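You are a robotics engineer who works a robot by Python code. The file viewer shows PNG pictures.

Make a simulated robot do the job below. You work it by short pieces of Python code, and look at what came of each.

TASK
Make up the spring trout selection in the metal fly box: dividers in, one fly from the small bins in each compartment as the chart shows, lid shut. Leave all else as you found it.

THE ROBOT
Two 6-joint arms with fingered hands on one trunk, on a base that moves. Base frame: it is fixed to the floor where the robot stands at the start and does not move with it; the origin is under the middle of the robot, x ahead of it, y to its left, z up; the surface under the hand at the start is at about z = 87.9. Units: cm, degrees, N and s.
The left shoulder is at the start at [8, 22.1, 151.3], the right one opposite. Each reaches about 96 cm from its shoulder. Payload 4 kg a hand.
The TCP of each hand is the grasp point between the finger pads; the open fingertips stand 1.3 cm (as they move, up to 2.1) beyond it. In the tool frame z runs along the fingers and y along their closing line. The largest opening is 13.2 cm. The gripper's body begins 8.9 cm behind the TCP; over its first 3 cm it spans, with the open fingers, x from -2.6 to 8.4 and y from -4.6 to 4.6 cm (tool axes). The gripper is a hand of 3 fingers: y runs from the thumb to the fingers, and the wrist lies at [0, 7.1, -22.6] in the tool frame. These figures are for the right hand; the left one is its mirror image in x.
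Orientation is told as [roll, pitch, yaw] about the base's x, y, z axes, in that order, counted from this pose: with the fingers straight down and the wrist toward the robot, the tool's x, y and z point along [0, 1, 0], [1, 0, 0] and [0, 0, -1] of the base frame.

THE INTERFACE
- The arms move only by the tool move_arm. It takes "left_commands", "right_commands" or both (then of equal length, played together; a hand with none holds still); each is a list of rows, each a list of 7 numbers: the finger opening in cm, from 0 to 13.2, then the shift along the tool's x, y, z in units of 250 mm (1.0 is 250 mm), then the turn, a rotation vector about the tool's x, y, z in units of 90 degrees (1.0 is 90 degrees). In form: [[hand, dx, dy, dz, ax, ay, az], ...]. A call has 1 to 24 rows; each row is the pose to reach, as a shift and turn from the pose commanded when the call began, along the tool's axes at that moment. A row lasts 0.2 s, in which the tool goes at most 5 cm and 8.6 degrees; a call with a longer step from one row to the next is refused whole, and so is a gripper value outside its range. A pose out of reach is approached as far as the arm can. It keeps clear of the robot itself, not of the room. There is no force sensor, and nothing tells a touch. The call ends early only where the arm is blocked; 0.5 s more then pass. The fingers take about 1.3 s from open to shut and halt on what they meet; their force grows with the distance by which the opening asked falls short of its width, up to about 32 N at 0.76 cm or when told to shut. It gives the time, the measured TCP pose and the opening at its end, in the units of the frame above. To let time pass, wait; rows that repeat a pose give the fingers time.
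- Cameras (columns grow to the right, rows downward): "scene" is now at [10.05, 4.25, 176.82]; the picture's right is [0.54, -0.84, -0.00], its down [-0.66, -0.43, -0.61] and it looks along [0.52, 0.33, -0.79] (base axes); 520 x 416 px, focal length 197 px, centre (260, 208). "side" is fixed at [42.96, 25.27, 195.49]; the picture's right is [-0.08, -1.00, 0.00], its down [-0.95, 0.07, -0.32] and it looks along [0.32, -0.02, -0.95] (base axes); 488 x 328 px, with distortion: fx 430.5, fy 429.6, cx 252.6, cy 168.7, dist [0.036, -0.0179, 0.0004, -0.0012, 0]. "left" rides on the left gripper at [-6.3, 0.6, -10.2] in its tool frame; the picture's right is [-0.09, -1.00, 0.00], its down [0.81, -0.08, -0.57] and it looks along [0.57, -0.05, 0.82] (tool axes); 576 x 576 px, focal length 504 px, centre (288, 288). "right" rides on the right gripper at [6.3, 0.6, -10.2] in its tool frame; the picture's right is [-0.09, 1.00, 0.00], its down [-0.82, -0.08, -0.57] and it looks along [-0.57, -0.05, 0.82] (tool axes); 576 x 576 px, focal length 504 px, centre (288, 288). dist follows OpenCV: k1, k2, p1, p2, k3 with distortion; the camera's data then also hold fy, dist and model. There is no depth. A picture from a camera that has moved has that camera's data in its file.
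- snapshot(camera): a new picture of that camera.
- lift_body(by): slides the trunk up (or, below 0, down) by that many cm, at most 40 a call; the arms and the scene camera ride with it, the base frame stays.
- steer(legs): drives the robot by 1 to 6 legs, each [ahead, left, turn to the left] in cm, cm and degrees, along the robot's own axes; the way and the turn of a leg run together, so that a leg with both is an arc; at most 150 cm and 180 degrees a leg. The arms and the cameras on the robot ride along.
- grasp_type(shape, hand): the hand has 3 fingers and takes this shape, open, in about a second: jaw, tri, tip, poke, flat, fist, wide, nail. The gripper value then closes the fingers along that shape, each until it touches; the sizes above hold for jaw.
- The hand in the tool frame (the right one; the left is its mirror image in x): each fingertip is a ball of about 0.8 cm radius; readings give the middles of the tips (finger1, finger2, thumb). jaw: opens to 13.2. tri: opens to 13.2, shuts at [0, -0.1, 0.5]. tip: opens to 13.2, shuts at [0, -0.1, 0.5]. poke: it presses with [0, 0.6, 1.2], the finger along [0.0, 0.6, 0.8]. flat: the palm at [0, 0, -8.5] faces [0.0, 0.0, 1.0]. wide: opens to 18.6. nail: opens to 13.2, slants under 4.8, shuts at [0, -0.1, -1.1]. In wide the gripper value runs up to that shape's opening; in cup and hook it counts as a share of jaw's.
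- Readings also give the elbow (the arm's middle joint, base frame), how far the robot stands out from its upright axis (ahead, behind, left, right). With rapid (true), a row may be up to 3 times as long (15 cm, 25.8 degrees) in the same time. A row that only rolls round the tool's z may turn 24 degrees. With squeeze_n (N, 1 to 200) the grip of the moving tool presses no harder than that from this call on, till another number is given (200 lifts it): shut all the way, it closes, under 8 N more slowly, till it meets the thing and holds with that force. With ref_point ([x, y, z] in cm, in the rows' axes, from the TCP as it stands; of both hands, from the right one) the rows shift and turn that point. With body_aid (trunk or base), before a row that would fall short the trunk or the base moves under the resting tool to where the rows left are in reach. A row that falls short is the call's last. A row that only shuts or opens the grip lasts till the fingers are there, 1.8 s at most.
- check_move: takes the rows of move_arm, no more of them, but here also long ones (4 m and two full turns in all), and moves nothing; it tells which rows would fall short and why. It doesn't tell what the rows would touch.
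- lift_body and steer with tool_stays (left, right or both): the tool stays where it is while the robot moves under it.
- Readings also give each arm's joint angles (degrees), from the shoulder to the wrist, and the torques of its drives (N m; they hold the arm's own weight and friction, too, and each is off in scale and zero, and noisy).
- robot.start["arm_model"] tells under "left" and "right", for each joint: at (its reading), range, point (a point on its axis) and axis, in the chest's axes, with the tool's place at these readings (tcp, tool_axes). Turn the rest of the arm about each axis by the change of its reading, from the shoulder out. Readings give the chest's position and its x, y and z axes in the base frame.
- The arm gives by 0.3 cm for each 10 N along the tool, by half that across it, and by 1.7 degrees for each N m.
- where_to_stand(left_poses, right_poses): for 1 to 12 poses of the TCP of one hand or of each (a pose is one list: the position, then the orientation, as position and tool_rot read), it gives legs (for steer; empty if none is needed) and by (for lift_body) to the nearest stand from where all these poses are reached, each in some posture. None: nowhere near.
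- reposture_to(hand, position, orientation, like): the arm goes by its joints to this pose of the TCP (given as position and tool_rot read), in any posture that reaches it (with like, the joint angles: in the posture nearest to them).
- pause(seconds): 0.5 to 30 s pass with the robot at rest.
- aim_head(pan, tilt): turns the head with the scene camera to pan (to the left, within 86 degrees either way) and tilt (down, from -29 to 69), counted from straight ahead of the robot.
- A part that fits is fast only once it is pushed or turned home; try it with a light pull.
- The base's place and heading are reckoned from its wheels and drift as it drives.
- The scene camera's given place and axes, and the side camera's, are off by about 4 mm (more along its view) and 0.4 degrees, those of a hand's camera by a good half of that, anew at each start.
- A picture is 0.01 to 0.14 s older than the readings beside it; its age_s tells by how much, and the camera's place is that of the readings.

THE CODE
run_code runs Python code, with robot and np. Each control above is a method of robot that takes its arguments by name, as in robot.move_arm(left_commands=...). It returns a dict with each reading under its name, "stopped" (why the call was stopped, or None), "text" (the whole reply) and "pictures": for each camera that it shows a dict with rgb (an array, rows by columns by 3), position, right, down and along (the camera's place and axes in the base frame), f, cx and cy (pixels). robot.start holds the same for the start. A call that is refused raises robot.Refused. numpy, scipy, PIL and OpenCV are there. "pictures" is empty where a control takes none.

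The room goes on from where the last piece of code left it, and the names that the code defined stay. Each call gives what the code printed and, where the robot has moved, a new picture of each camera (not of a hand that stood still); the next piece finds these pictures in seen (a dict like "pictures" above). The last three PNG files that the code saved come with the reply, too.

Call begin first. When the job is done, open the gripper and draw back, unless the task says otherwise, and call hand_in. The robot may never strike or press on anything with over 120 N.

Request:
begin()

```text
The code runs in /workdir/runs/start0.
clock: 0.0
left_position: [72.95, 22.27, 98.77]
left_tool_rot: [0.0, -28.6, 0.0]
left_grip_width: 13.17
left_shape: jaw
left_fingertips: [[-1.23, 7.31, 0.57], [1.2, 7.49, 0.49], [0.01, -7.52, 0.39]]
left_joint angles: [0.0, 36.6, 0.0, 57.6, 0.0, -105.5, 0.0]
left_joint torques: [-0.9, 20.15, 0.87, 8.43, 0.26, 0.05, 0.08]
left_elbow: [33.28, 22.02, 123.35]
right_position: [60.97, 3.6, 98.61]
right_tool_rot: [-0.1, 0.2, 0.0]
right_grip_width: 13.19
right_shape: jaw
right_fingertips: [[1.19, 7.4, 0.48], [-1.21, 7.4, 0.5], [-0.03, -7.51, 0.35]]
right_joint angles: [-23.2, 52.5, 0.0, 26.9, 16.3, -115.9, 25.5]
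right_joint torques: [-2.15, 22.91, 2.6, 8.74, 0.56, -0.06, 0.46]
right_elbow: [37.39, -9.46, 131.48]
trunk travel left (down, up): [-76.5, 7.5]
robot x, y, heading: [-0.1, -0.01, -0.2]
stands out: [80.7, 29.0, 29.4, 31.4]
chest position: [0.63, 0.01, 151.3]
chest axes: [[1.0, 0.0, -0.0037], [0.0, 1.0, -0.0008], [0.0037, 0.0008, 1.0]]
head pan, tilt: [32.8, 51.9]
at 0 s; pictures: scene, right, left, side
```

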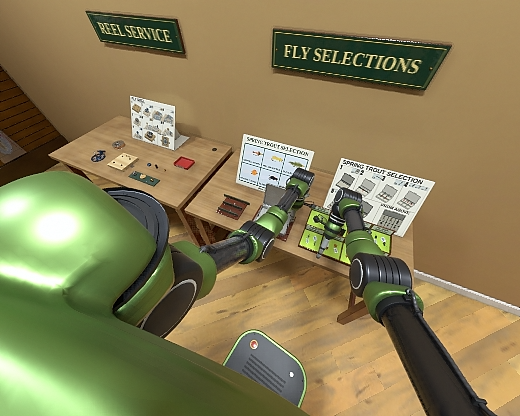

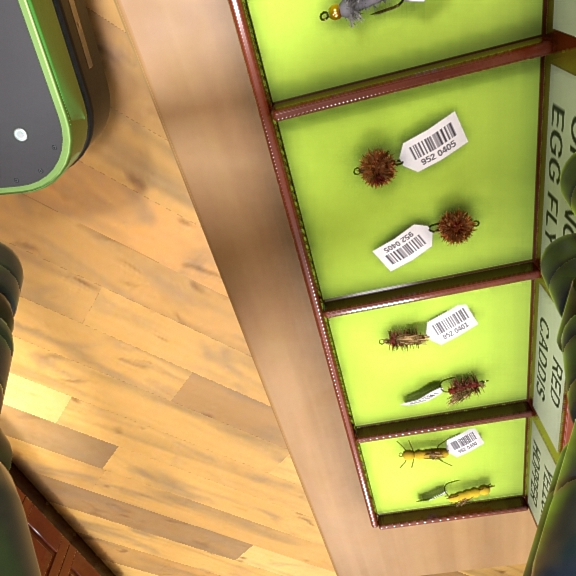

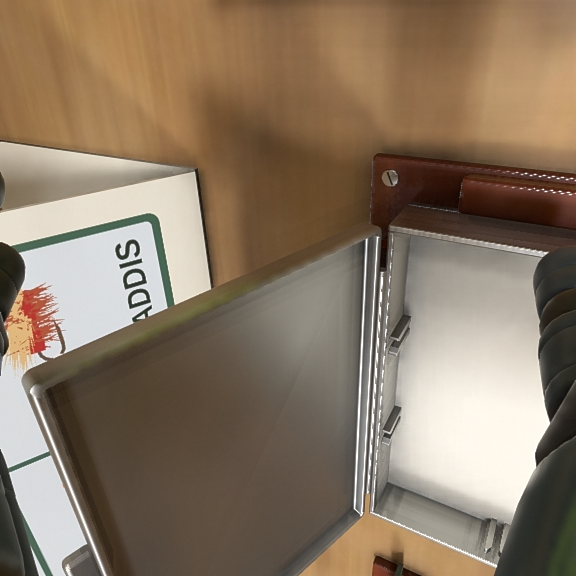

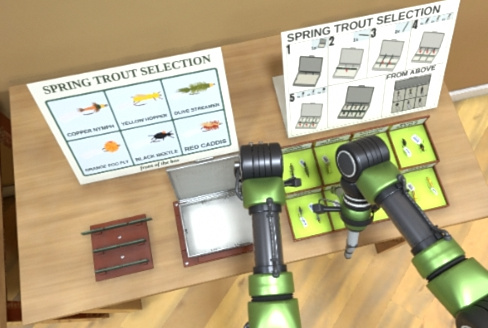

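```python
import numpy as np, cv2
from PIL import Image
print(robot.start.keys())
for k,v in robot.start['pictures'].items():
    print(k,{a:b for a,b in v.items() if a!='rgb'})
print(robot.start['arm_model'])
def save(img,name,scale=1,box=None):
    if isinstance(img,dict): img=img['rgb']
    if box is not None:
        img=img[box[1]:box[3],box[0]:box[2]]
    im=Image.fromarray(np.ascontiguousarray(img))
    if scale!=1: im=im.resize((int(im.width*scale),int(im.height*scale)),Image.LANCZOS)
    im.save(name)
P=robot.start['pictures']
save(P['side'],'a.png',3)
save(P['scene'],'b.png',5,(200,120,450,290))
```

```text
dict_keys(['stopped', 'text', 'clock', 'left_position', 'left_tool_rot', 'left_grip_width', 'left_shape', 'left_fingertips', 'left_joint angles', 'left_joint torques', 'left_elbow', 'right_position', 'right_tool_rot', 'right_grip_width', 'right_shape', 'right_fingertips', 'right_joint angles', 'right_joint torques', 'right_elbow', 'trunk travel left (down, up)', 'robot x, y, heading', 'stands out', 'chest position', 'chest axes', 'head pan, tilt', 'pictures', 'arm_model'])
scene {'position': array([ 10.05,   4.25, 176.82]), 'right': array([ 0.5411, -0.8409, -0.0014]), 'down': array([-0.6636, -0.426 , -0.6149]), 'along': array([ 0.5165,  0.3337, -0.7886]), 'f': 196.7, 'cx': 260.0, 'cy': 208.0, 'age_s': 0.033}
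right {'position': array([ 61.78,   9.95, 108.87]), 'right': array([ 0.9958, -0.0911, -0.0012]), 'down': array([-0.0737, -0.8139,  0.5764]), 'along': array([-0.0534, -0.5738, -0.8172]), 'f': 503.9, 'cx': 288.0, 'cy': 288.0, 'age_s': 0.032}
left {'position': array([ 68.3 ,  15.75, 108.06]), 'right': array([-0.8741, -0.0934, -0.4767]), 'down': array([-0.3422,  0.815 ,  0.4677]), 'along': array([ 0.3449,  0.572 , -0.7443]), 'f': 503.9, 'cx': 288.0, 'cy': 288.0, 'age_s': 0.027}
side {'position': array([ 42.96,  25.27, 195.49]), 'right': array([-0.0753, -0.9972,  0.    ]), 'down': array([-0.9451,  0.0714, -0.3188]), 'along': array([ 0.3179, -0.024 , -0.9478]), 'f': 430.5, 'cx': 252.6, 'cy': 168.7, 'fy': 429.6, 'dist': array([ 0.036 , -0.0179,  0.0004, -0.0012,  0.    ]), 'model': 'radial', 'age_s': 0.022}
{'left': {'at': [0.0, 36.62, 0.0, 57.64, 0.0, -105.46, 0.0], 'range': [[-107.0, 107.0], [-66.0, 124.0], [0.0, 0.0], [2.0, 147.0], [-164.0, 164.0], [-115.0, 115.0], [-172.0, 172.0]], 'point': [[7.4, 21.96, 10.42], [7.44, 21.97, 0.06], [14.18, 21.97, -8.95], [32.95, 21.99, -27.68], [44.16, 21.99, -30.61], [67.35, 21.99, -28.8], [66.01, 21.99, -35.67]], 'axis': [[-0.0037, -0.0008, 1.0], [0.0, -1.0, -0.0008], [0.0, 0.0, 0.0], [0.0, -1.0, -0.0008], [-0.997, 0.0001, -0.078], [0.0, -1.0, -0.0008], [0.1905, -0.0007, 0.9817]], 'slides': [False, False, False, False, False, False, False], 'tcp': [72.11, 22.01, -51.96], 'tool_axes': [[0.0, 1.0, 0.0008], [0.8745, -0.0004, 0.485], [0.485, 0.0007, -0.8745]]}, 'right': {'at': [-23.24, 52.48, 0.0, 26.85, 16.31, -115.9, 25.53], 'range': [[-107.0, 107.0], [-66.0, 124.0], [0.0, 0.0], [2.0, 147.0], [-164.0, 164.0], [-115.0, 115.0], [-172.0, 172.0]], 'point': [[7.4, -22.21, 10.39], [7.44, -22.2, 0.03], [15.66, -18.67, -6.79], [36.96, -9.53, -19.68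], [46.22, -5.56, -25.4], [67.24, 3.46, -29.62], [62.77, 3.46, -35.01]], 'axis': [[0.0037, 0.0008, -1.0], [0.3946, -0.9189, 0.0008], [0.0, 0.0, 0.0], [0.3946, -0.9189, 0.0008], [0.9036, 0.3879, -0.1815], [0.332, -0.9022, -0.2755], [-0.6381, 0.0003, -0.7699]], 'slides': [False, False, False, False, False, False, False], 'tcp': [60.3, 3.47, -52.23], 'tool_axes': [[-0.0001, 1.0, 0.0005], [1.0, 0.0001, 0.0061], [0.0061, 0.0005, -1.0]]}}
at 0 s; pictures: a.png, b.png
```

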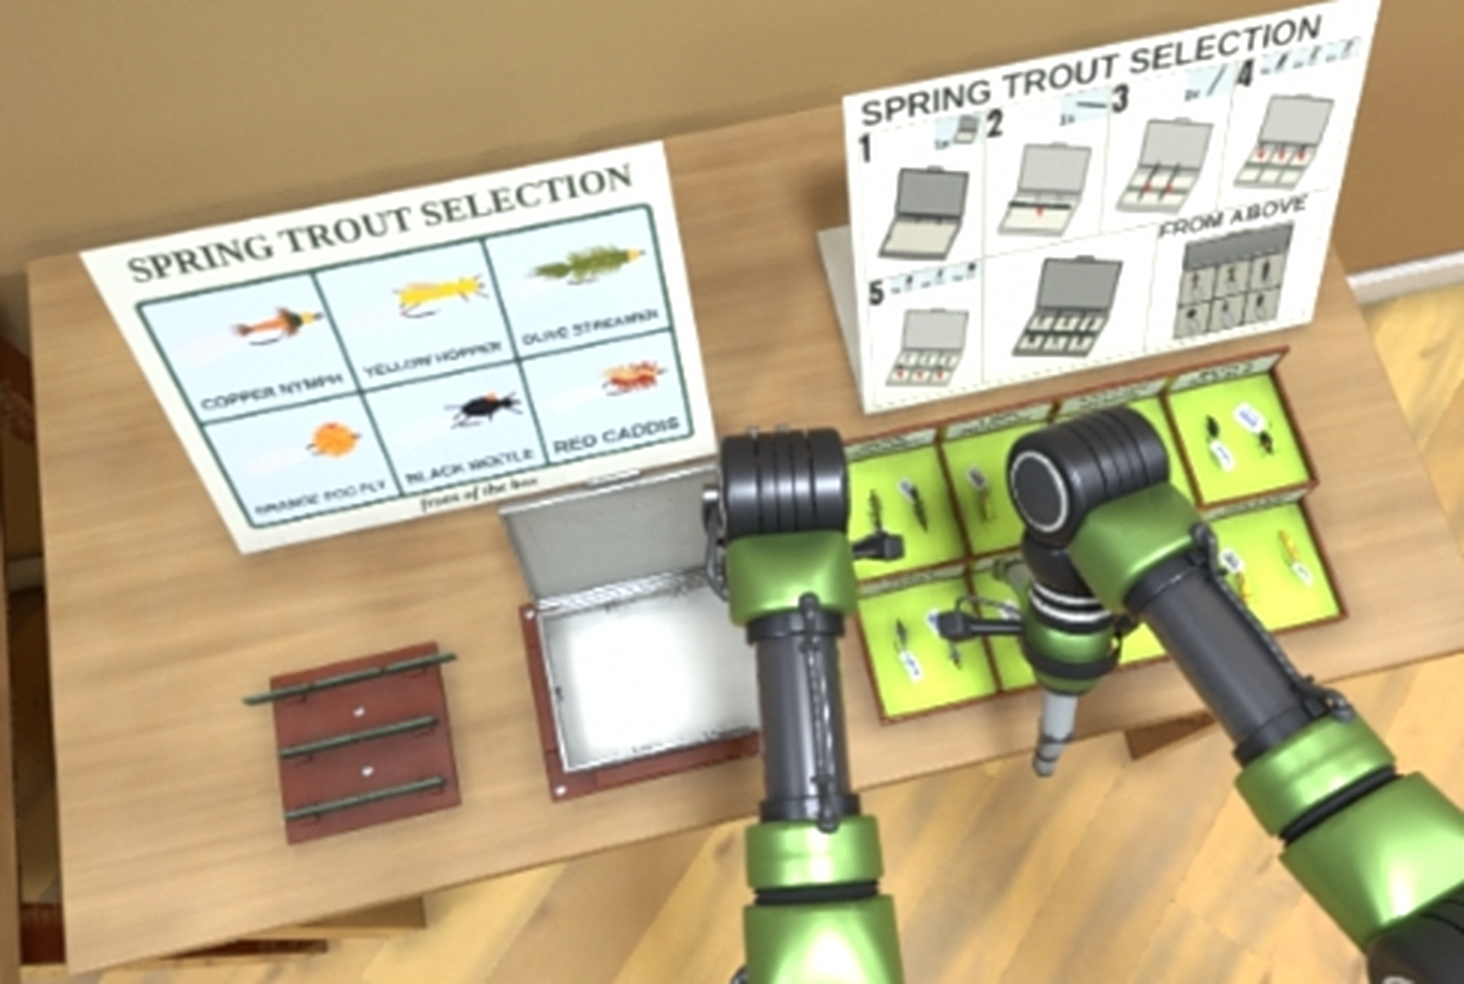

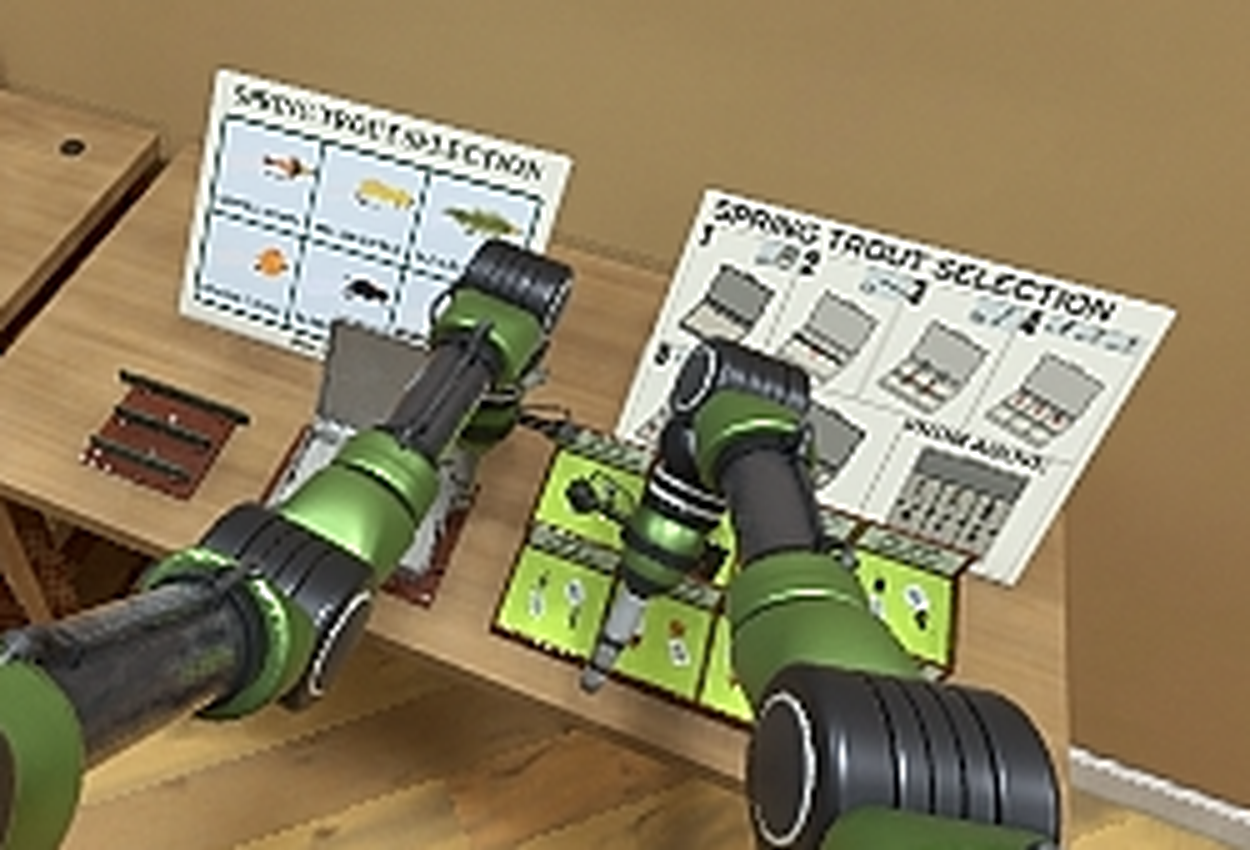

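```python
from scipy.spatial.transform import Rotation as Rot
import time
np.set_printoptions(precision=2,suppress=True,linewidth=150)
R0=np.array([[0,1,0],[1,0,0],[0,0,-1.]]).T
def Rof(rpy): return Rot.from_euler('xyz',rpy,degrees=True).as_matrix()@R0
def rpyof(R): return Rot.from_matrix(R@R0.T).as_euler('xyz',degrees=True)
S={'r':robot.start}
def pose(h):
    r=S['r']; return np.array(r[h+'_position'],float),Rof(r[h+'_tool_rot'])
def ray(c,uv):
    u,v=uv
    if 'dist' in c:
        K=np.array([[c['f'],0,c['cx']],[0,c['fy'],c['cy']],[0,0,1]])
        x,y=cv2.undistortPoints(np.array([[[u,v]]],float),K,np.array(c['dist'])).ravel()
    else: x,y=(u-c['cx'])/c['f'],(v-c['cy'])/c['f']
    d=c['right']*x+c['down']*y+c['along']
    return np.array(c['position'],float),d/np.linalg.norm(d)
def onz(c,uv,z):
    o,d=ray(c,uv); return o+d*(z-o[2])/d[2]
def proj(c,p):
    d=np.array(p,float)-c['position']; z=d@c['along']; x=d@c['right']/z; y=d@c['down']/z
    if 'dist' in c:
        k1,k2,p1,p2,k3=c['dist']; r2=x*x+y*y; s=1+k1*r2+k2*r2*r2
        x,y=x*s+2*p1*x*y+p2*(r2+2*x*x),y*s+p1*(r2+2*y*y)+2*p2*x*y
        return np.array([c['cx']+c['f']*x,c['cy']+c['fy']*y])
    return np.array([c['cx']+c['f']*x,c['cy']+c['f']*y])
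def tri(*obs):
    A=np.zeros((3,3));b=np.zeros(3)
    for c,uv in obs:
        o,d=ray(c,uv);M=np.eye(3)-np.outer(d,d);A+=M;b+=M@o
    p=np.linalg.solve(A,b)
    return p,[round(float(np.linalg.norm(proj(c,p)-uv)),1) for c,uv in obs]
sd=P['side']
for n,uv,z in [('tableFL',(70,970),87.9),('tableFR',(1464,650),87.9),('tableBL',(28,262),87.9),('rackFL',(288,842),88.5),('rackFR',(460,803),88.5),('rackBL',(272,678),88.5),('rackBR',(436,643),88.5),('boxFL',(565,772),91),('boxBL',(540,615),91),('binsFL',(885,722),90),('binsFR',(1345,617),90),('binsBR',(1275,370),90),('chartBL',(243,552),88),('chart2BL',(866,413),88),('chart2BR',(1310,322),88)]:
    print(n,onz(sd,np.array(uv)/3,z))
sc=P['scene']
for n,a,b in [('chartTL',(80,250),(218,70)),('chartTR',(662,143),(572,158)),('c2TL',(843,97),(707,190)),('c2TR',(1382,0),(1176,312)),('lidTL',(500,510),(335,322))]:
    print(n,tri((sd,np.array(a)/3),(sc,np.array(b)/5+[200,120])))
```

```text
tableFL [45.17 78.51 87.9 ]
tableFR [ 61.84 -35.73  87.9 ]
tableBL [108.02  88.18  87.9 ]
rackFL [53.41 62.06 88.5 ]
rackFR [55.37 48.45 88.5 ]
rackBL [66.82 63.96 88.5 ]
rackBR [68.74 50.47 88.5 ]
boxFL [56.85 39.61 91.  ]
boxBL [69.85 41.34 91.  ]
binsFL [59.02 13.66 90.  ]
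binsFR [ 64.93 -25.46  90.  ]
binsBR [ 87.65 -24.26  90.  ]
chartBL [78.19 67.12 88.  ]
chart2BL [87.11 12.17 88.  ]
chart2BR [ 93.01 -29.34  88.  ]
chartTL (array([ 94.65,  70.67, 111.38]), [0.9, 0.3])
chartTR (array([100.25,  27.97, 112.18]), [0.9, 0.4])
c2TL (array([103.67,  14.04, 111.57]), [0.5, 0.3])
c2TR (array([108.7, -28.4, 112.2]), [0.6, 0.3])
lidTL (array([76.44, 42.77, 99.57]), [0.9, 0.4])
at 0 s; pictures: none, as the robot has not moved
```

```python
from scipy.optimize import least_squares
AM=robot.start['arm_model']
def fk(h,q):
    m=AM[h]; p=np.array(m['tcp'],float); R=np.array(m['tool_axes'],float).T
    for i in range(6,-1,-1):
        ax=np.array(m['axis'][i],float)
        if np.linalg.norm(ax)<.5: continue
        Q=Rot.from_rotvec(ax/np.linalg.norm(ax)*np.radians(q[i]-m['at'][i])).as_matrix()
        c=np.array(m['point'][i]); p=c+Q@(p-c); R=Q@R
    return p,R
def ik(h,p,R,q0=None,chest=None,chR=None):
    r=S['r']
    c=np.array(r['chest position'] if chest is None else chest,float); C=np.array(r['chest axes']).T if chR is None else chR
    pl=C.T@(np.array(p)-c); Rl=C.T@R
    idx=[0,1,3,4,5,6]; rg=np.array(AM[h]['range'])[idx]
    q0=np.array(r[h+'_joint angles'] if q0 is None else q0,float)
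    def f(x):
        q=np.zeros(7);q[idx]=x;a,B=fk(h,q)
        return np.r_[a-pl,Rot.from_matrix(B@Rl.T).as_rotvec()*30]
    s=least_squares(f,np.clip(q0[idx],rg[:,0]+.1,rg[:,1]-.1),bounds=(rg[:,0],rg[:,1]))
    q=np.zeros(7);q[idx]=s.x
    return q,round(float(np.linalg.norm(s.fun)),2)
CMD={h:pose(h) for h in('left','right')}
GR={'left':13.2,'right':13.2}
def upd(r):
    S['r']=r; return r
def rows_for(h,wps,step=4.0,astep=7.5,start=None):
    # wps: list of (p,R,grip)
    p0,Rc=CMD[h] if start is None else start
    out=[];pa,Ra=p0,Rc
    for p,R,g in wps:
        p=np.array(p,float);rv=Rot.from_matrix(Ra.T@R).as_rotvec()
        n=max(1,int(np.ceil(max(np.linalg.norm(p-pa)/step,np.degrees(np.linalg.norm(rv))/astep)-1e-6)))
        for i in range(1,n+1):
            out.append((pa+(p-pa)*i/n,Ra@Rot.from_rotvec(rv*i/n).as_matrix(),g))
        pa,Ra=p,R
    return out
def rel(h,seq):
    p0,Rc=CMD[h]
    return [[float(g)]+list(map(float,Rc.T@(p-p0)/25))+list(map(float,Rot.from_matrix(Rc.T@R).as_rotvec(degrees=True)/90)) for p,R,g in seq]
def run(h,seq,verbose=True,**kw):
    for i in range(0,len(seq),24):
        ch=seq[i:i+24]
        r=upd(robot.move_arm(**{h+'_commands':rel(h,ch)},**kw))
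        CMD[h]=(ch[-1][0].copy(),ch[-1][1].copy());GR[h]=ch[-1][2]
        if r['stopped']:
            print('STOPPED',r['stopped']);CMD[h]=pose(h);break
    p,R=pose(h)
    if verbose: print(h,'pos',p,'rot',r[h+'_tool_rot'],'grip',r[h+'_grip_width'],'err',p-seq[-1][0],round(np.degrees(np.linalg.norm(Rot.from_matrix(R.T@seq[-1][1]).as_rotvec())),2),'t',r['clock'])
    return r
def go(h,p=None,R=None,g=None,step=4.0,astep=7.5,**kw):
    if p is None:p=CMD[h][0]
    if R is None:R=CMD[h][1]
    R=np.array(R,float)
    if R.shape==(3,):R=Rof(R)
    if g is None:g=GR[h]
    return run(h,rows_for(h,[(p,R,g)],step,astep),**kw)
def sync(h): CMD[h]=pose(h)
def snap(cam):
    r=robot.snapshot(camera=cam); return r['pictures'][cam]
def chk(h,p,R):
    R=np.array(R,float)
    if R.shape==(3,):R=Rof(R)
    return robot.check_move(**{h+'_commands':rel(h,[(np.array(p,float),R,GR[h])])})['text']
ch=np.array(robot.start['chest position'])+[0,0,7]
for h,pts in [('left',[(62,56,91),(65,32,91)]),('right',[(65,32,91),(65,8,89),(78,10,89),(70,-20,89),(82,-19,89)])]:
  for p in pts:
    for yaw in (-82,-37,8,53,98,143,188,233):
        best=min((ik(h,p,Rof([0,0,yaw]),q0=[0,40,0,50,a,b,c],chest=ch) for a,b,c in [(0,-90,0),(0,-60,120),(0,-60,-120)]),key=lambda t:t[1])
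        print(h,p,yaw,best[0].round(0),best[1])
```

```text
left (62, 56, 91) -82 [ 27.  47.   0.  12. 132.  53. 100.] 3.19
left (62, 56, 91) -37 [ 27.  49.   0.  12. -36. -77. -50.] 6.7
left (62, 56, 91) 8 [ 30.  51.   0.  12. -14. -91. -19.] 9.05
left (62, 56, 91) 53 [ 34.  51.   0.  12.  12. -91.  16.] 9.14
left (62, 56, 91) 98 [  37.   49.    0.   12. -146.   78. -132.] 6.94
left (62, 56, 91) 143 [  38.   48.    0.   12. -132.   55. -102.] 3.47
left (62, 56, 91) 188 [ 35.  46.   0.  12.  40. -27. 121.] 0.61
left (62, 56, 91) 233 [  30.   46.    0.   12.  -37.  -25. -127.] 0.48
left (65, 32, 91) -82 [  3.  46.   0.  12. 137.  68. 115.] 0.95
left (65, 32, 91) -37 [  5.  48.   0.  12. -26. -88. -35.] 4.1
left (65, 32, 91) 8 [ 10.  49.   0.  12.  -1. -95.  -2.] 5.4
left (65, 32, 91) 53 [  14.   48.    0.   12. -156.   89. -148.] 4.3
left (65, 32, 91) 98 [  17.   47.    0.   12. -138.   70. -118.] 1.28
left (65, 32, 91) 143 [ 16.  30.   0.  43.  40. -53. 108.] 0.0
left (65, 32, 91) 188 [ 11.  24.   0.  52.   6. -36. 172.] 0.93
left (65, 32, 91) 233 [   5.   29.    0.   44.  -38.  -51. -113.] 0.0
right (65, 32, 91) -82 [-40.  51.   0.  12.  51. -40.  88.] 13.11
right (65, 32, 91) -37 [-39.  53.   0.  12.  41. -64.  58.] 16.38
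right (65, 32, 91) 8 [-41.  54.   0.  12.  21. -81.  27.] 19.1
right (65, 32, 91) 53 [-44.  55.   0.  12.  -6. -86.  -7.] 19.81
right (65, 32, 91) 98 [-47.  54.   0.  12. -30. -75. -40.] 18.14
right (65, 32, 91) 143 [-48.  52.   0.  12. 133.  55. 110.] 14.97
right (65, 32, 91) 188 [-46.  51.   0.  12. 132.  29.  75.] 12.04
right (65, 32, 91) 233 [-43.  50.   0.  12.  22. -16. 151.] 11.22
right (65, 8, 89) -82 [-22.  46.   0.  12.  49. -53.  76.] 5.05
right (65, 8, 89) -37 [-23.  48.   0.  12.  34. -76.  47.] 8.42
right (65, 8, 89) 8 [-26.  50.   0.  12.  12. -89.  15.] 10.55
right (65, 8, 89) 53 [-30.  50.   0.  12. -14. -88. -19.] 10.41
right (65, 8, 89) 98 [-33.  48.   0.  12. 144.  74. 130.] 8.07
right (65, 8, 89) 143 [-33.  46.   0.  12. -50. -50. -79.] 4.66
right (65, 8, 89) 188 [ -30.   45.    0.   12.  -39.  -22. -126.] 2.07
right (65, 8, 89) 233 [-25.  45.   0.  12.  44. -25. 117.] 2.25
right (78, 10, 89) -82 [-21.  50.   0.  12.  49. -50.  73.] 14.2
right (78, 10, 89) -37 [-21.  52.   0.  12.  33. -72.  44.] 17.41
right (78, 10, 89) 8 [-24.  53.   0.  12.  10. -84.  13.] 19.37
right (78, 10, 89) 53 [-27.  53.   0.  12. -17. -82. -21.] 19.06
right (78, 10, 89) 98 [-29.  52.   0.  12. -38. -67. -52.] 16.64
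right (78, 10, 89) 143 [-29.  50.   0.  12. -51. -44. -81.] 13.39
right (78, 10, 89) 188 [ -26.   49.    0.   12.  -36.  -18. -131.] 11.18
right (78, 10, 89) 233 [-23.  49.   0.  12.  47. -24. 112.] 11.54
right (70, -20, 89) -82 [   4.   47.    0.   12. -139.   69. -121.] 5.38
right (70, -20, 89) -37 [  2.  48.   0.  12.  22. -86.  29.] 8.22
right (70, -20, 89) 8 [ -3.  49.   0.  12.  -3. -91.  -5.] 9.1
right (70, -20, 89) 53 [ -6.  48.   0.  12. -28. -82. -37.] 7.62
right (70, -20, 89) 98 [ -8.  46.   0.  12. -45. -62. -66.] 4.46
right (70, -20, 89) 143 [ -6.  44.   0.  12. 130.  35.  80.] 1.2
right (70, -20, 89) 188 [ -1.  44.   0.  12.  15. -17. 160.] 0.03
right (70, -20, 89) 233 [  3.  45.   0.  12.  51. -43.  89.] 1.96
right (82, -19, 89) -82 [  2.  50.   0.  12.  42. -63.  59.] 13.69
right (82, -19, 89) -37 [  0.  52.   0.  12.  22. -81.  29.] 16.49
right (82, -19, 89) 8 [ -3.  52.   0.  12.  -3. -86.  -4.] 17.4
right (82, -19, 89) 53 [ -6.  52.   0.  12. -28. -77. -37.] 15.94
right (82, -19, 89) 98 [ -7.  50.   0.  12. 134.  57. 114.] 12.86
right (82, -19, 89) 143 [  -6.   48.    0.   12.  -51.  -31. -100.] 9.83
right (82, -19, 89) 188 [ -2.  48.   0.  12.  14. -14. 161.] 8.76
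right (82, -19, 89) 233 [  1.  49.   0.  12.  52. -38.  90.] 10.46
at 0 s; pictures: none, as the robot has not moved
```

```python
r=upd(robot.lift_body(by=6));print(r['text'])
sync('left');sync('right')
def sim(h,seq,q0=None,chest=None,every=3):
    q=q0
    for i,(p,R,g) in enumerate(seq):
        q,e=ik(h,p,R,q,chest=chest)
        if i%every==0 or i==len(seq)-1 or e>.2: print(i,p,q.round(0),e)
    return q
sim('left',rows_for('left',[((62,28,112),Rof([0,-30,0]),13.2),((45,40,110),Rof([0,0,-82]),13.2)]))
sim('right',rows_for('right',[((55,-5,108),Rof([0,-15,20]),13.2),((45,-20,110),Rof([0,0,98]),13.2)]))
```

```text
clock: 1.5
left_position: [72.96, 22.24, 104.75]
left_tool_rot: [-0.1, -28.5, 0.1]
left_grip_width: 13.17
left_shape: jaw
left_fingertips: [[-1.23, 7.31, 0.57], [1.2, 7.49, 0.49], [0.01, -7.52, 0.39]]
left_joint angles: [0.0, 36.7, 0.0, 57.6, 0.0, -105.6, 0.0]
left_joint torques: [-1.14, 19.04, 1.4, 8.53, 0.15, -0.03, 0.02]
left_elbow: [33.49, 22.05, 129.15]
right_position: [61.01, 3.57, 104.55]
right_tool_rot: [-0.1, 0.3, 0.0]
right_grip_width: 13.19
right_shape: jaw
right_fingertips: [[1.19, 7.4, 0.48], [-1.21, 7.4, 0.5], [-0.03, -7.51, 0.35]]
right_joint angles: [-23.2, 52.6, 0.0, 26.6, 16.3, -115.9, 25.5]
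right_joint torques: [-2.17, 23.25, 2.04, 8.88, 0.55, -0.22, 0.48]
right_elbow: [37.61, -9.65, 137.79]
trunk travel left (down, up): [-82.5, 1.5]
robot x, y, heading: [-0.1, -0.01, -0.2]
stands out: [80.8, 29.0, 29.4, 31.4]
chest position: [0.6, 0.13, 157.26]
chest axes: [[1.0, 0.0, -0.004], [0.0, 1.0, -0.0008], [0.004, 0.0008, 1.0]]
head pan, tilt: [32.8, 51.9]
0 [ 70.22  23.68 106.56] [   2.   32.    0.   68.   -0. -111.   -2.] 0.0
1 [ 67.48  25.12 108.38] [   3.   27.    0.   78.   -1. -115.   -3.] 0.71
2 [ 64.74  26.56 110.19] [   5.   22.    0.   86.   -1. -115.   -5.] 2.78
3 [ 62.  28. 112.] [   7.   17.    0.   94.   -1. -115.   -8.] 4.55
4 [ 60.58  29.   111.83] [   8.   16.    0.   96.   -5. -115.  -17.] 5.27
5 [ 59.17  30.   111.67] [  10.   14.    0.   97.   -9. -115.  -27.] 5.71
6 [ 57.75  31.   111.5 ] [  11.   13.    0.   98.  -14. -115.  -37.] 5.86
7 [ 56.33  32.   111.33] [  12.   13.    0.   99.  -18. -115.  -47.] 5.71
8 [ 54.92  33.   111.17] [  13.   12.    0.  101.  -22. -115.  -57.] 5.27
9 [ 53.5  34.  111. ] [  13.   12.    0.  102.  -26. -115.  -66.] 4.55
10 [ 52.08  35.   110.83] [  14.   11.    0.  103.  -30. -115.  -75.] 3.57
11 [ 50.67  36.   110.67] [  14.   11.    0.  105.  -34. -115.  -84.] 2.36
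12 [ 49.25  37.   110.5 ] [  14.   10.    0.  107.  -37. -115.  -92.] 0.94
15 [ 45.  40. 110.] [  16.    5.    0.  112.  -41. -106. -114.] 0.0
0 [ 59.51   1.43 105.41] [ -23.   53.    0.   25.   12. -115.   19.] 2.68
1 [ 58.    -0.72 106.28] [ -22.   51.    0.   28.    8. -115.   13.] 5.65
2 [ 56.5   -2.86 107.14] [ -21.   31.    0.   61.    4. -115.    8.] 8.27
3 [ 55.  -5. 108.] [ -20.   17.    0.   84.   -0. -115.   -0.] 8.71
4 [ 54.09  -6.36 108.18] [ -19.   15.    0.   87.   -5. -115.  -10.] 9.44
5 [ 53.18  -7.73 108.36] [ -18.   12.    0.   90.  -10. -115.  -21.] 9.81
6 [ 52.27  -9.09 108.55] [ -17.   10.    0.   94.  -16. -115.  -32.] 9.81
7 [ 51.36 -10.45 108.73] [ -16.    8.    0.   97.  -21. -115.  -42.] 9.45
8 [ 50.45 -11.82 108.91] [ -15.    7.    0.  100.  -26. -115.  -53.] 8.77
9 [ 49.55 -13.18 109.09] [ -14.    6.    0.  103.  -30. -115.  -62.] 7.79
10 [ 48.64 -14.55 109.27] [ -14.    5.    0.  106.  -34. -115.  -72.] 6.55
11 [ 47.73 -15.91 109.45] [ -14.    4.    0.  108.  -38. -115.  -80.] 5.1
12 [ 46.82 -17.27 109.64] [ -14.    3.    0.  111.  -41. -115.  -89.] 3.48
13 [ 45.91 -18.64 109.82] [ -14.    3.    0.  113.  -43. -115.  -97.] 1.73
14 [ 45. -20. 110.] [ -14.    2.    0.  116.  -45. -115. -105.] 0.0
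at 1 s; pictures: scene, right, left, side
```

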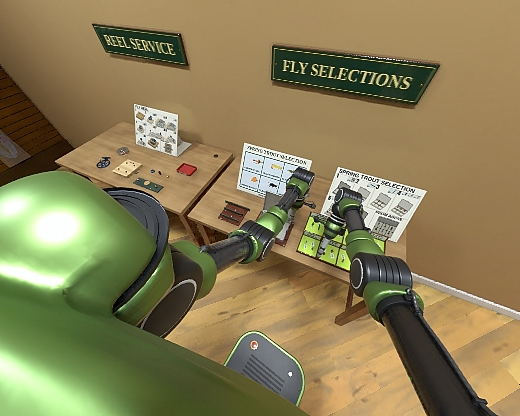

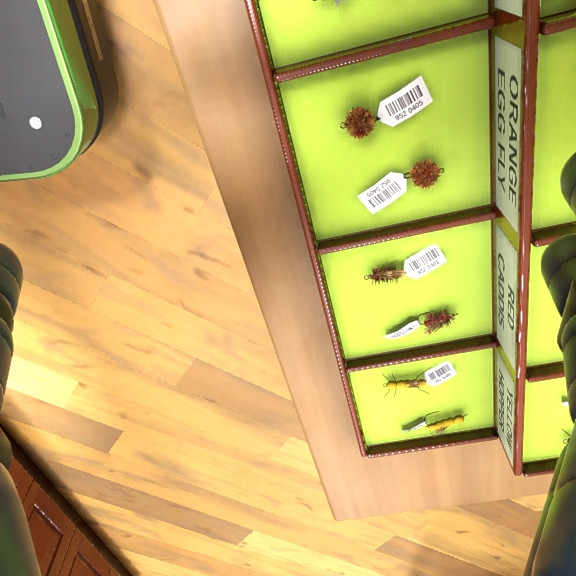

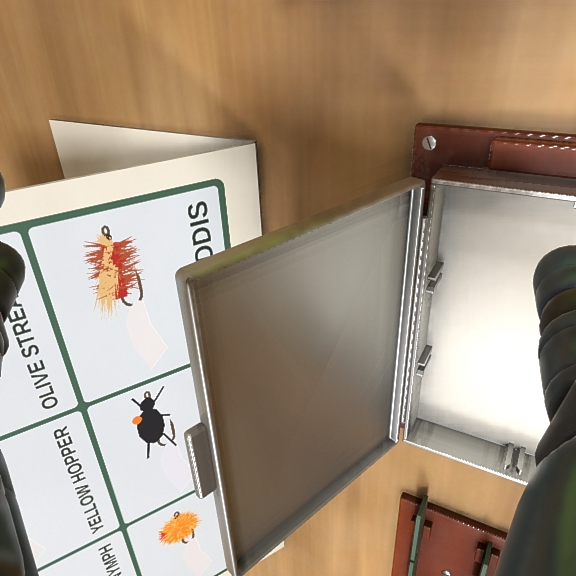

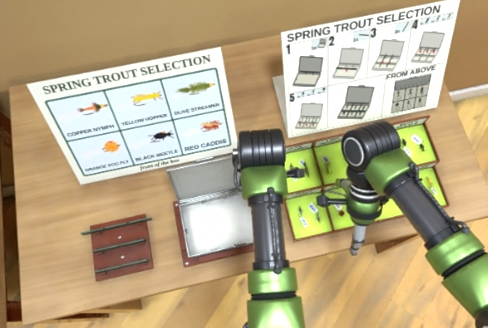

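```python
def Rt(yaw,tilt=0,lean=0,head=8.3):
    # tool yaw (rel. to table heading), then tilt fingers forward by tilt, then lean fingers to left by lean
    Rz=lambda a:Rot.from_euler('z',a,degrees=True).as_matrix()
    return Rz(head)@Rot.from_euler('x',lean,degrees=True).as_matrix()@Rot.from_euler('y',-tilt,degrees=True).as_matrix()@Rz(yaw)@R0
sL=rows_for('left',[((70,26,107),Rt(-90,20),13.2),((48,42,110),Rt(-90,10),13.2)])
sim('left',sL)
sR=rows_for('right',[((66,0,106),Rt(0,25),13.2),((64,-8,108),Rt(90,20),13.2),((50,-28,110),Rt(90,10),13.2)])
sim('right',sR)
```

```text
0 [ 72.71  22.55 104.94] [  -0.   38.    0.   55.   -4. -105.   -6.] 0.0
3 [ 71.97  23.49 105.5 ] [  -2.   37.    0.   58.  -17. -106.  -25.] 0.0
6 [ 71.23  24.43 106.06] [  -3.   35.    0.   62.  -29. -103.  -44.] 0.0
9 [ 70.49  25.37 106.62] [ -4.  31.   0.  67. -39. -96. -62.] 0.0
12 [ 66.86  28.29 107.43] [ -2.  24.   0.  80. -43. -93. -79.] 0.0
15 [ 57.43  35.14 108.71] [  7.  13.   0.  99. -41. -97. -94.] 0.0
18 [ 48.  42. 110.] [  18.    5.    0.  112.  -38.  -97. -108.] 0.0
0 [ 62.26   2.68 104.91] [ -23.   49.    0.   34.   13. -115.   23.] 0.48
1 [ 63.5    1.78 105.28] [ -23.   44.    0.   45.   10. -115.   20.] 0.65
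3 [ 66.   0. 106.] [ -21.   35.    0.   63.    4. -112.   14.] 0.0
6 [ 65.54  -1.85 106.46] [ -22.   34.    0.   65.  -10. -115.   -7.] 0.1
9 [ 65.08  -3.69 106.92] [ -23.   31.    0.   69.  -23. -114.  -29.] 0.0
12 [ 64.62  -5.54 107.38] [ -23.   28.    0.   75.  -35. -109.  -51.] 0.0
15 [ 64.15  -7.38 107.85] [-23.  23.   0.  81. -42. -99. -70.] 0.0
18 [ 60.   -13.71 108.57] [-18.  15.   0.  95. -43. -98. -85.] 0.0
21 [ 54.   -22.29 109.43] [ -9.   6.   0. 109. -41. -99. -98.] 0.0
23 [ 50. -28. 110.] [  -1.    2.    0.  116.  -39.  -99. -107.] 0.0
at 1 s; pictures: none, as the robot has not moved
```

```python
run('left',sL)
sR=rows_for('right',[((67,0,105.5),Rt(0,27),13.2),((65,-8,108),Rt(90,20),13.2),((50,-28,110),Rt(90,10),13.2)])
r=run('right',sR);print(r['text'])
side0=snap('side');save(side0,'a.png',3)
```

```text
left pos [ 47.8   41.99 110.36] rot [10.1, 0.0, -81.9] grip 13.17 err [-0.2  -0.01  0.36] 0.22 t 6.4
right pos [ 61.31   3.61 104.55] rot [0.0, -0.9, 0.6] grip 13.19 err [11.31 31.61 -5.45] 98.01 t 7.1
clock: 7.1
left_position: [47.81, 41.97, 110.36]
left_tool_rot: [10.1, 0.0, -81.9]
left_grip_width: 13.17
left_shape: jaw
left_fingertips: [[-1.23, 7.31, 0.57], [1.2, 7.49, 0.49], [0.01, -7.52, 0.39]]
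left_joint angles: [18.4, 4.2, 0.0, 113.6, -37.8, -97.5, -108.7]
left_joint torques: [-1.48, 9.68, 1.14, 8.42, -0.27, 0.4, 0.07]
left_elbow: [14.27, 24.07, 120.11]
right_position: [61.31, 3.61, 104.55]
right_tool_rot: [0.0, -0.9, 0.6]
right_grip_width: 13.19
right_shape: jaw
right_fingertips: [[1.19, 7.4, 0.48], [-1.21, 7.4, 0.5], [-0.03, -7.51, 0.35]]
right_joint angles: [-23.2, 52.4, 0.0, 27.2, 15.6, -115.5, 24.8]
right_joint torques: [-0.91, 22.26, 2.57, 9.02, 0.43, -0.04, 0.51]
right_elbow: [37.32, -9.83, 137.3]
right hand out of reach, approached as far as the arm can: row 1 (row 1: joint 5 at its end (1 is at the shoulder); short by 1.4 cm and 6.0 degrees)
right joints allow a turn about the tool's z of: [140.0, -200.0]
trunk travel left (down, up): [-82.5, 1.5]
robot x, y, heading: [-0.1, -0.01, -0.2]
stands out: [74.6, 29.0, 50.7, 31.3]
chest position: [0.39, 0.13, 157.16]
chest axes: [[1.0, 0.0, -0.0028], [0.0, 1.0, -0.0011], [0.0028, 0.0011, 1.0]]
head pan, tilt: [32.8, 51.9]
at 7 s; pictures: scene, left, side, a.png
```

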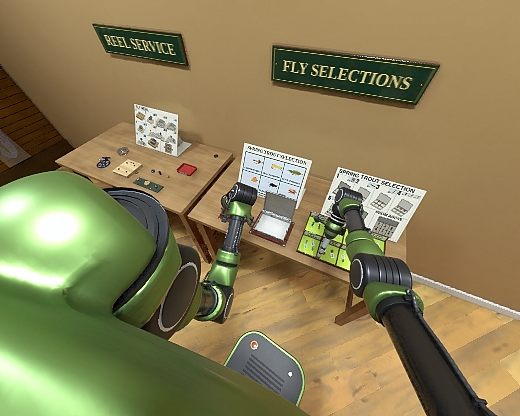

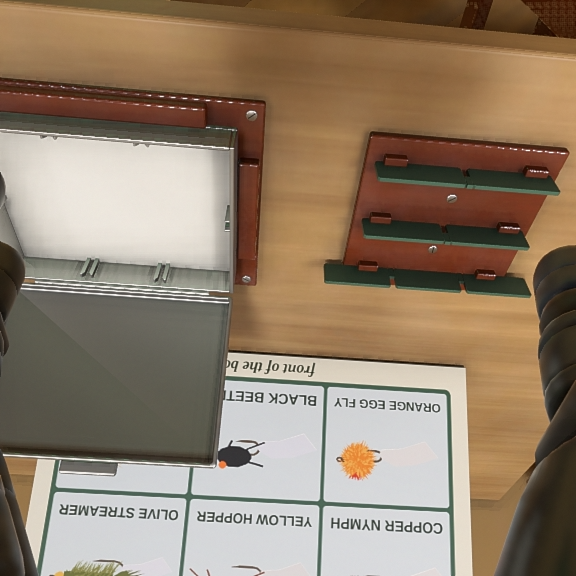

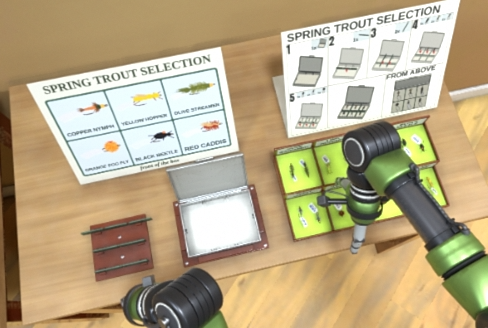

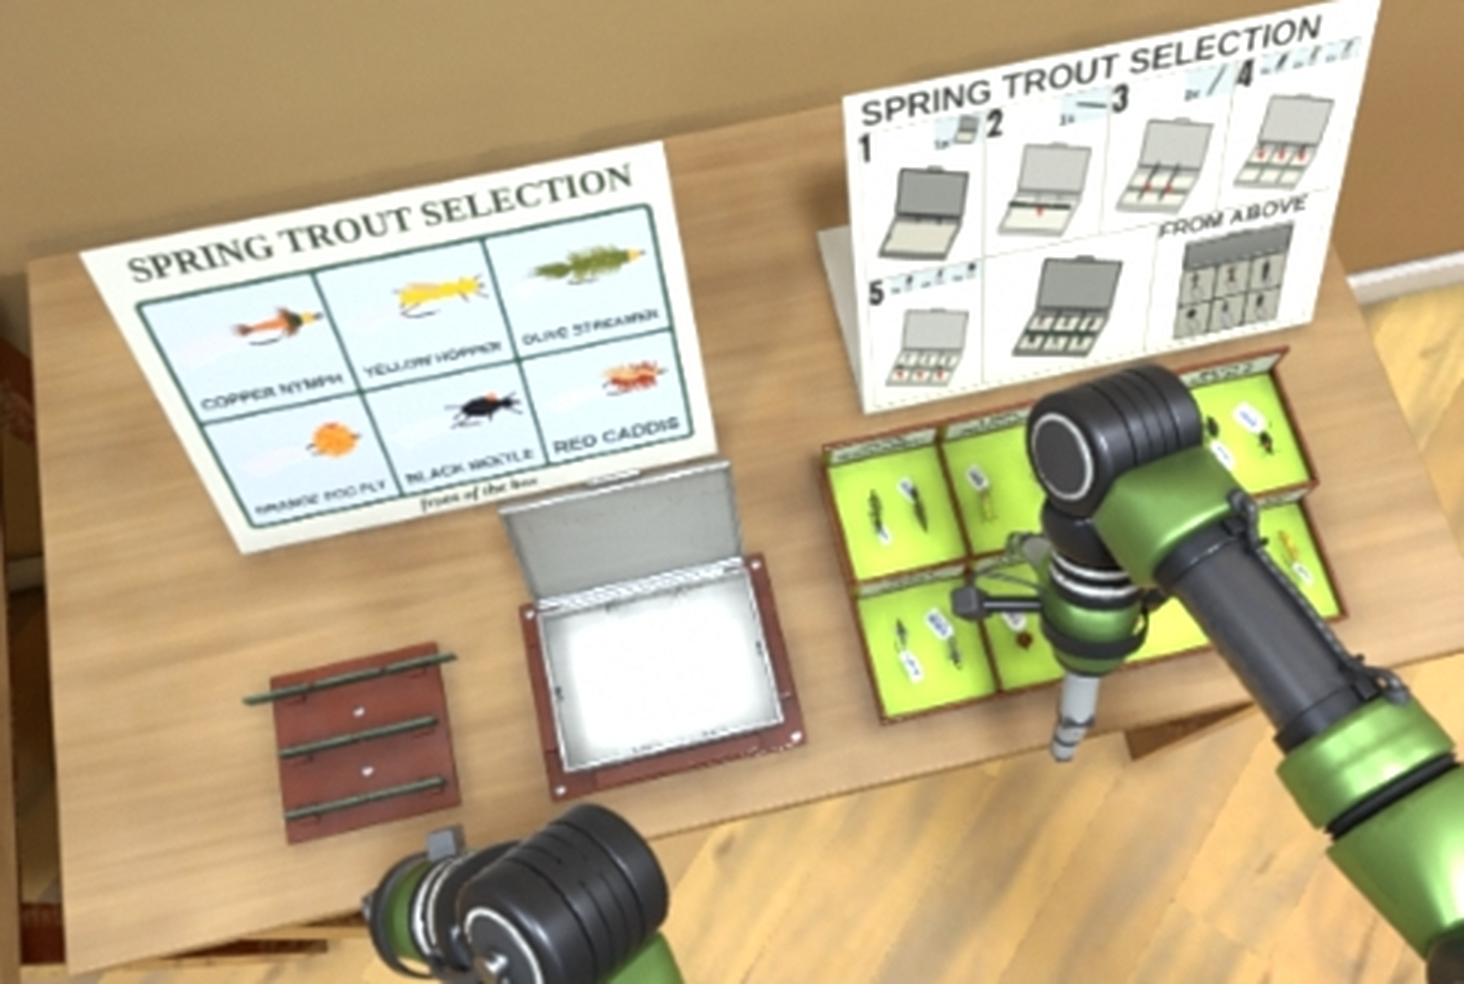

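```python
def run(h,seq,verbose=True,**kw):
    ok=True
    for i in range(0,len(seq),24):
        ch=seq[i:i+24]
        r=upd(robot.move_arm(**{h+'_commands':rel(h,ch)},**kw))
        CMD[h]=(ch[-1][0].copy(),ch[-1][1].copy());GR[h]=ch[-1][2]
        bad=[l for l in r['text'].split('\n') if 'out of reach' in l or 'blocked' in l or 'short' in l]
        if r['stopped'] or bad:
            print('STOPPED',r['stopped'],bad);CMD[h]=pose(h);ok=False;break
    p,R=pose(h)
    if verbose or not ok: print(h,'pos',p,'rot',r[h+'_tool_rot'],'grip',r[h+'_grip_width'],'err',p-seq[-1][0],round(np.degrees(np.linalg.norm(Rot.from_matrix(R.T@seq[-1][1]).as_rotvec())),2),'q',np.round(r[h+'_joint angles']),'t',r['clock'])
    r['ok']=ok
    return r
sync('right')
p,R=CMD['right'];w=p+R@[0,7.1,-22.6]
R1=Rof([0,-25,0]);p1=w-R1@[0,7.1,-22.6];print(p1)
sR=rows_for('right',[(p1,R1,13.2),((66,-8,108),Rt(90,22),13.2),((50,-28,110),Rt(90,10),13.2)])
sim('right',sR)
r=run('right',sR)
side0=snap('side');save(side0,'a.png',3)
```

```text
[ 71.17   3.68 103.78]
0 [ 63.78   3.63 104.36] [ -23.   56.    0.   21.   13. -107.   23.] 0.0
3 [ 71.17   3.68 103.78] [-23.  57.   0.  17.   6. -88.  22.] 0.0
6 [ 70.06   1.18 104.68] [ -23.   47.    0.   38.   -6. -102.    5.] 0.0
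9 [ 68.95  -1.33 105.59] [ -24.   41.    0.   51.  -20. -107.  -17.] 0.0
12 [ 67.85  -3.83 106.49] [ -24.   34.    0.   62.  -32. -106.  -39.] 0.0
15 [ 66.74  -6.33 107.4 ] [-23.  28.   0.  73. -41. -99. -61.] 0.0
18 [ 63.71 -10.86 108.29] [-20.  20.   0.  87. -43. -95. -79.] 0.0
21 [ 56.86 -19.43 109.14] [-12.  10.   0. 103. -41. -98. -93.] 0.0
24 [ 50. -28. 110.] [  -1.    2.    0.  115.  -39.  -99. -107.] 0.0
right pos [ 49.85 -28.22 110.02] rot [-10.3, 0.1, 98.2] grip 13.19 err [-0.15 -0.22  0.02] 0.33 q [  -0.    1.    0.  117.  -39.  -99. -107.] t 14.0
at 14 s; pictures: scene, right, side, a.png
```

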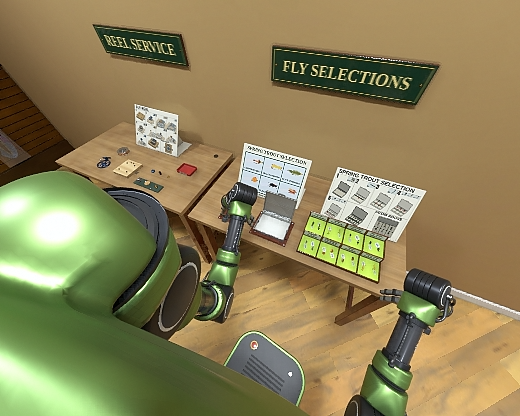

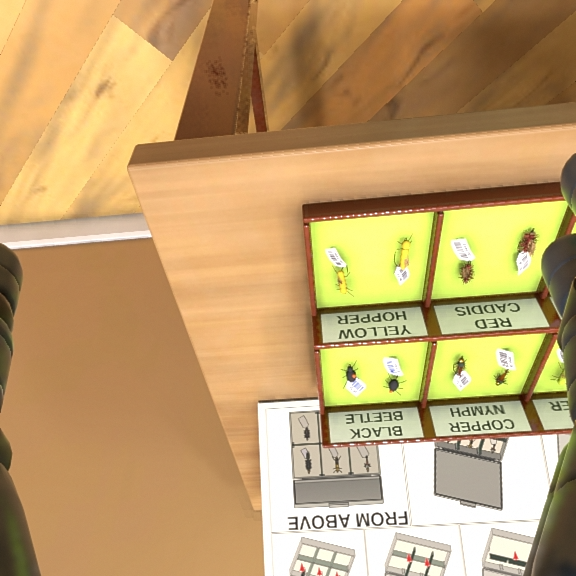

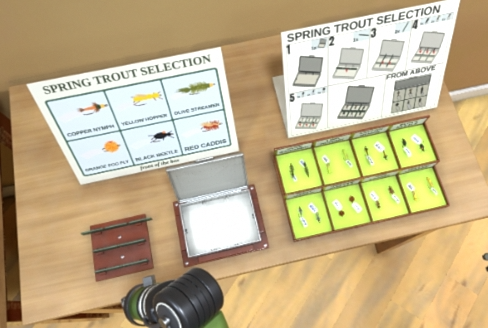

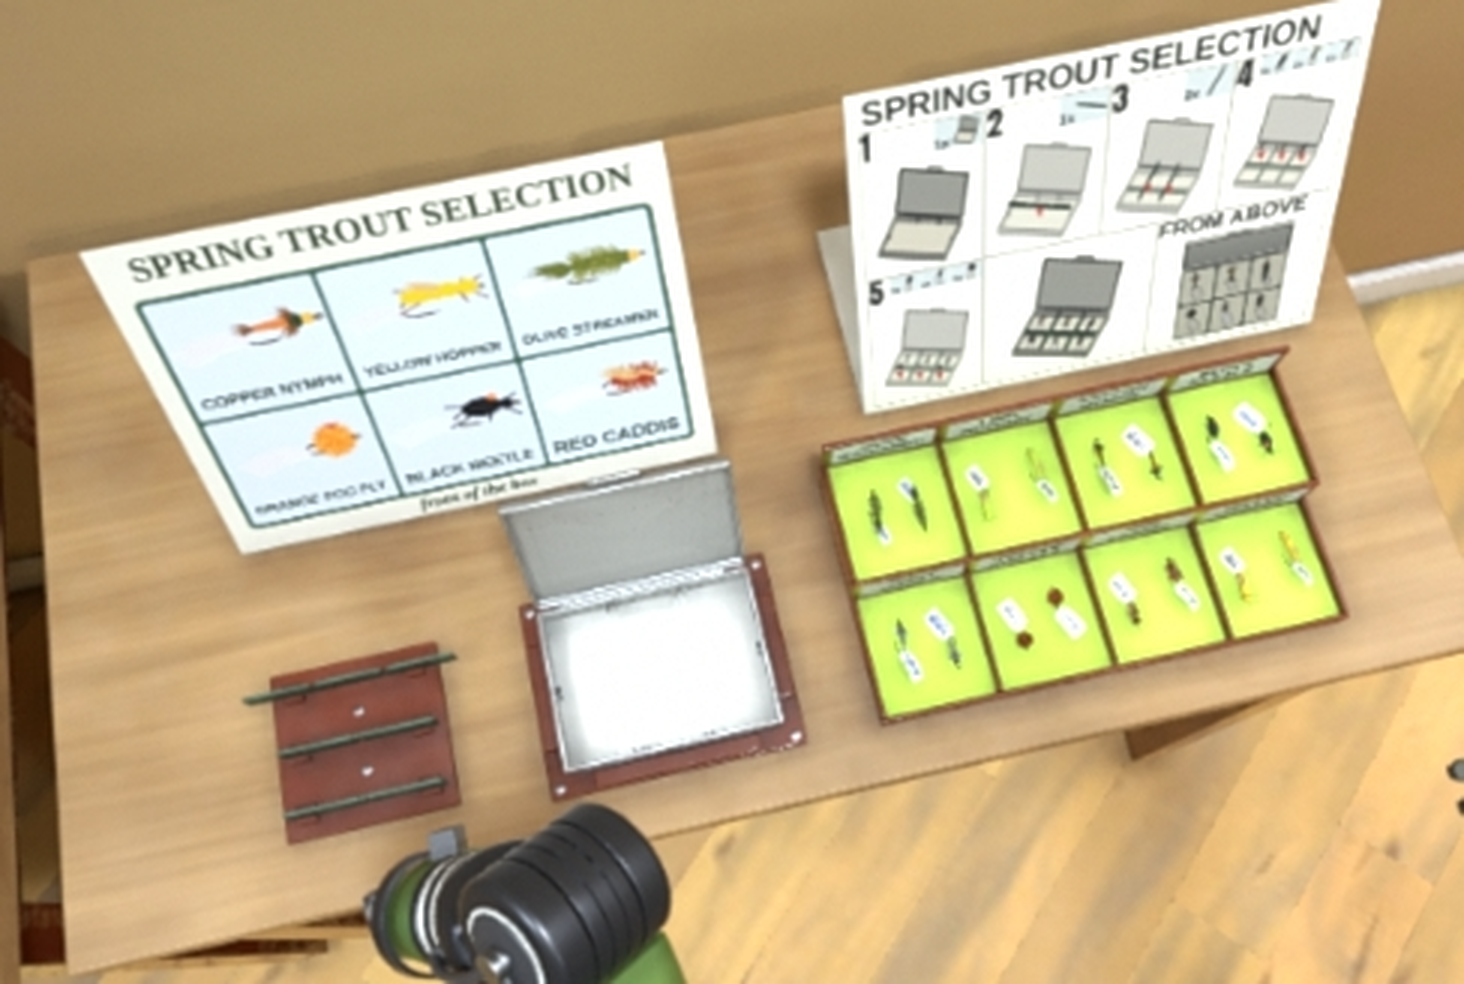

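```python
chest=np.array([0,0,157.3]);sh=np.array([7.4,22,0])
for z in (90,97):
  print('z',z)
  for d in (30,35,40,45,50,55,60,65):
    q=[0,20,0,80,-40,-80,-100];s=''
    for yaw in (0,-20,-40,-60,-75,-90,-110,-135,-160,-170):
        q,e=ik('left',[7.4+d,22,z],Rof([0,0,yaw]),q0=[0,20,0,80,-30,-80,yaw],chest=chest,chR=np.eye(3))
        s+=f' {yaw}:'+(f'({q[3]:3.0f},{q[5]:4.0f},{q[6]:4.0f})' if e<.05 else '      --       ')
    print(d,s)
```

```text
z 90
30  0:      --        -20:      --        -40:      --        -60:( 90,-110, -54) -75:( 92,-103, -65) -90:( 94, -94, -76) -110:( 98, -81, -91) -135:(101, -63,-112) -160:(103, -47,-144) -170:(104, -43,-161)
35  0:      --        -20:      --        -40:      --        -60:( 81,-109, -55) -75:( 84,-101, -66) -90:( 87, -93, -78) -110:( 91, -80, -93) -135:( 95, -63,-115) -160:( 97, -49,-146) -170:( 98, -45,-162)
40  0:      --        -20:      --        -40:( 67,-114, -37) -60:( 71,-106, -54) -75:( 75, -99, -66) -90:( 78, -91, -78) -110:( 83, -79, -94) -135:( 88, -63,-116) -160:( 91, -49,-147) -170:( 91, -46,-163)
45  0:( 48,-114,  -0) -20:( 49,-113, -18) -40:( 53,-109, -36) -60:( 58,-103, -53) -75:( 63, -96, -65) -90:( 68, -89, -77) -110:( 73, -77, -94) -135:( 79, -61,-117) -160:( 82, -48,-148) -170:( 83, -45,-163)
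50  0:      --        -20:      --        -40:( 29,-100, -32) -60:( 40, -96, -50) -75:( 47, -91, -63) -90:( 53, -85, -75) -110:( 61, -74, -92) -135:( 68, -59,-116) -160:( 72, -46,-147) -170:( 73, -43,-163)
55  0:      --        -20:      --        -40:      --        -60:      --        -75:      --        -90:( 30, -77, -69) -110:( 44, -69, -88) -135:( 54, -55,-113) -160:( 60, -43,-146) -170:( 61, -40,-162)
60  0:      --        -20:      --        -40:      --        -60:      --        -75:      --        -90:      --        -110:      --        -135:( 31, -48,-106) -160:( 42, -37,-142) -170:( 44, -34,-160)
65  0:      --        -20:      --        -40:      --        -60:      --        -75:      --        -90:      --        -110:      --        -135:      --        -160:      --        -170:      --       
z 97
30  0:      --        -20:      --        -40:      --        -60:      --        -75:(105,-112, -72) -90:(107,-103, -84) -110:(110, -90, -98) -135:(114, -73,-120) -160:(116, -58,-149) -170:(117, -54,-164)
35  0:      --        -20:      --        -40:      --        -60:      --        -75:( 97,-111, -74) -90:(100,-102, -85) -110:(104, -89,-100) -135:(108, -73,-122) -160:(110, -59,-151) -170:(111, -56,-165)
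40  0:      --        -20:      --        -40:      --        -60:      --        -75:( 88,-109, -74) -90:( 92,-101, -86) -110:( 96, -88,-101) -135:(101, -72,-123) -160:(103, -60,-152) -170:(104, -57,-166)
45  0:      --        -20:      --        -40:      --        -60:( 74,-114, -61) -75:( 78,-107, -73) -90:( 82, -98, -85) -110:( 87, -86,-101) -135:( 92, -71,-124) -160:( 96, -59,-152) -170:( 96, -57,-166)
50  0:      --        -20:      --        -40:      --        -60:( 61,-110, -58) -75:( 65,-103, -71) -90:( 70, -95, -84) -110:( 76, -84,-100) -135:( 83, -69,-124) -160:( 86, -58,-152) -170:( 87, -55,-166)
55  0:      --        -20:      --        -40:( 28,-106, -35) -60:( 40,-103, -54) -75:( 48, -97, -68) -90:( 55, -91, -81) -110:( 63, -80, -98) -135:( 71, -66,-122) -160:( 75, -55,-152) -170:( 76, -53,-166)
60  0:      --        -20:      --        -40:      --        -60:      --        -75:      --        -90:( 30, -82, -74) -110:( 45, -74, -94) -135:( 56, -61,-119) -160:( 62, -51,-150) -170:( 63, -49,-165)
65  0:      --        -20:      --        -40:      --        -60:      --        -75:      --        -90:      --        -110:      --        -135:( 32, -53,-113) -160:( 43, -44,-147) -170:( 45, -41,-163)
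at 14 s; pictures: none, as the robot has not moved
```

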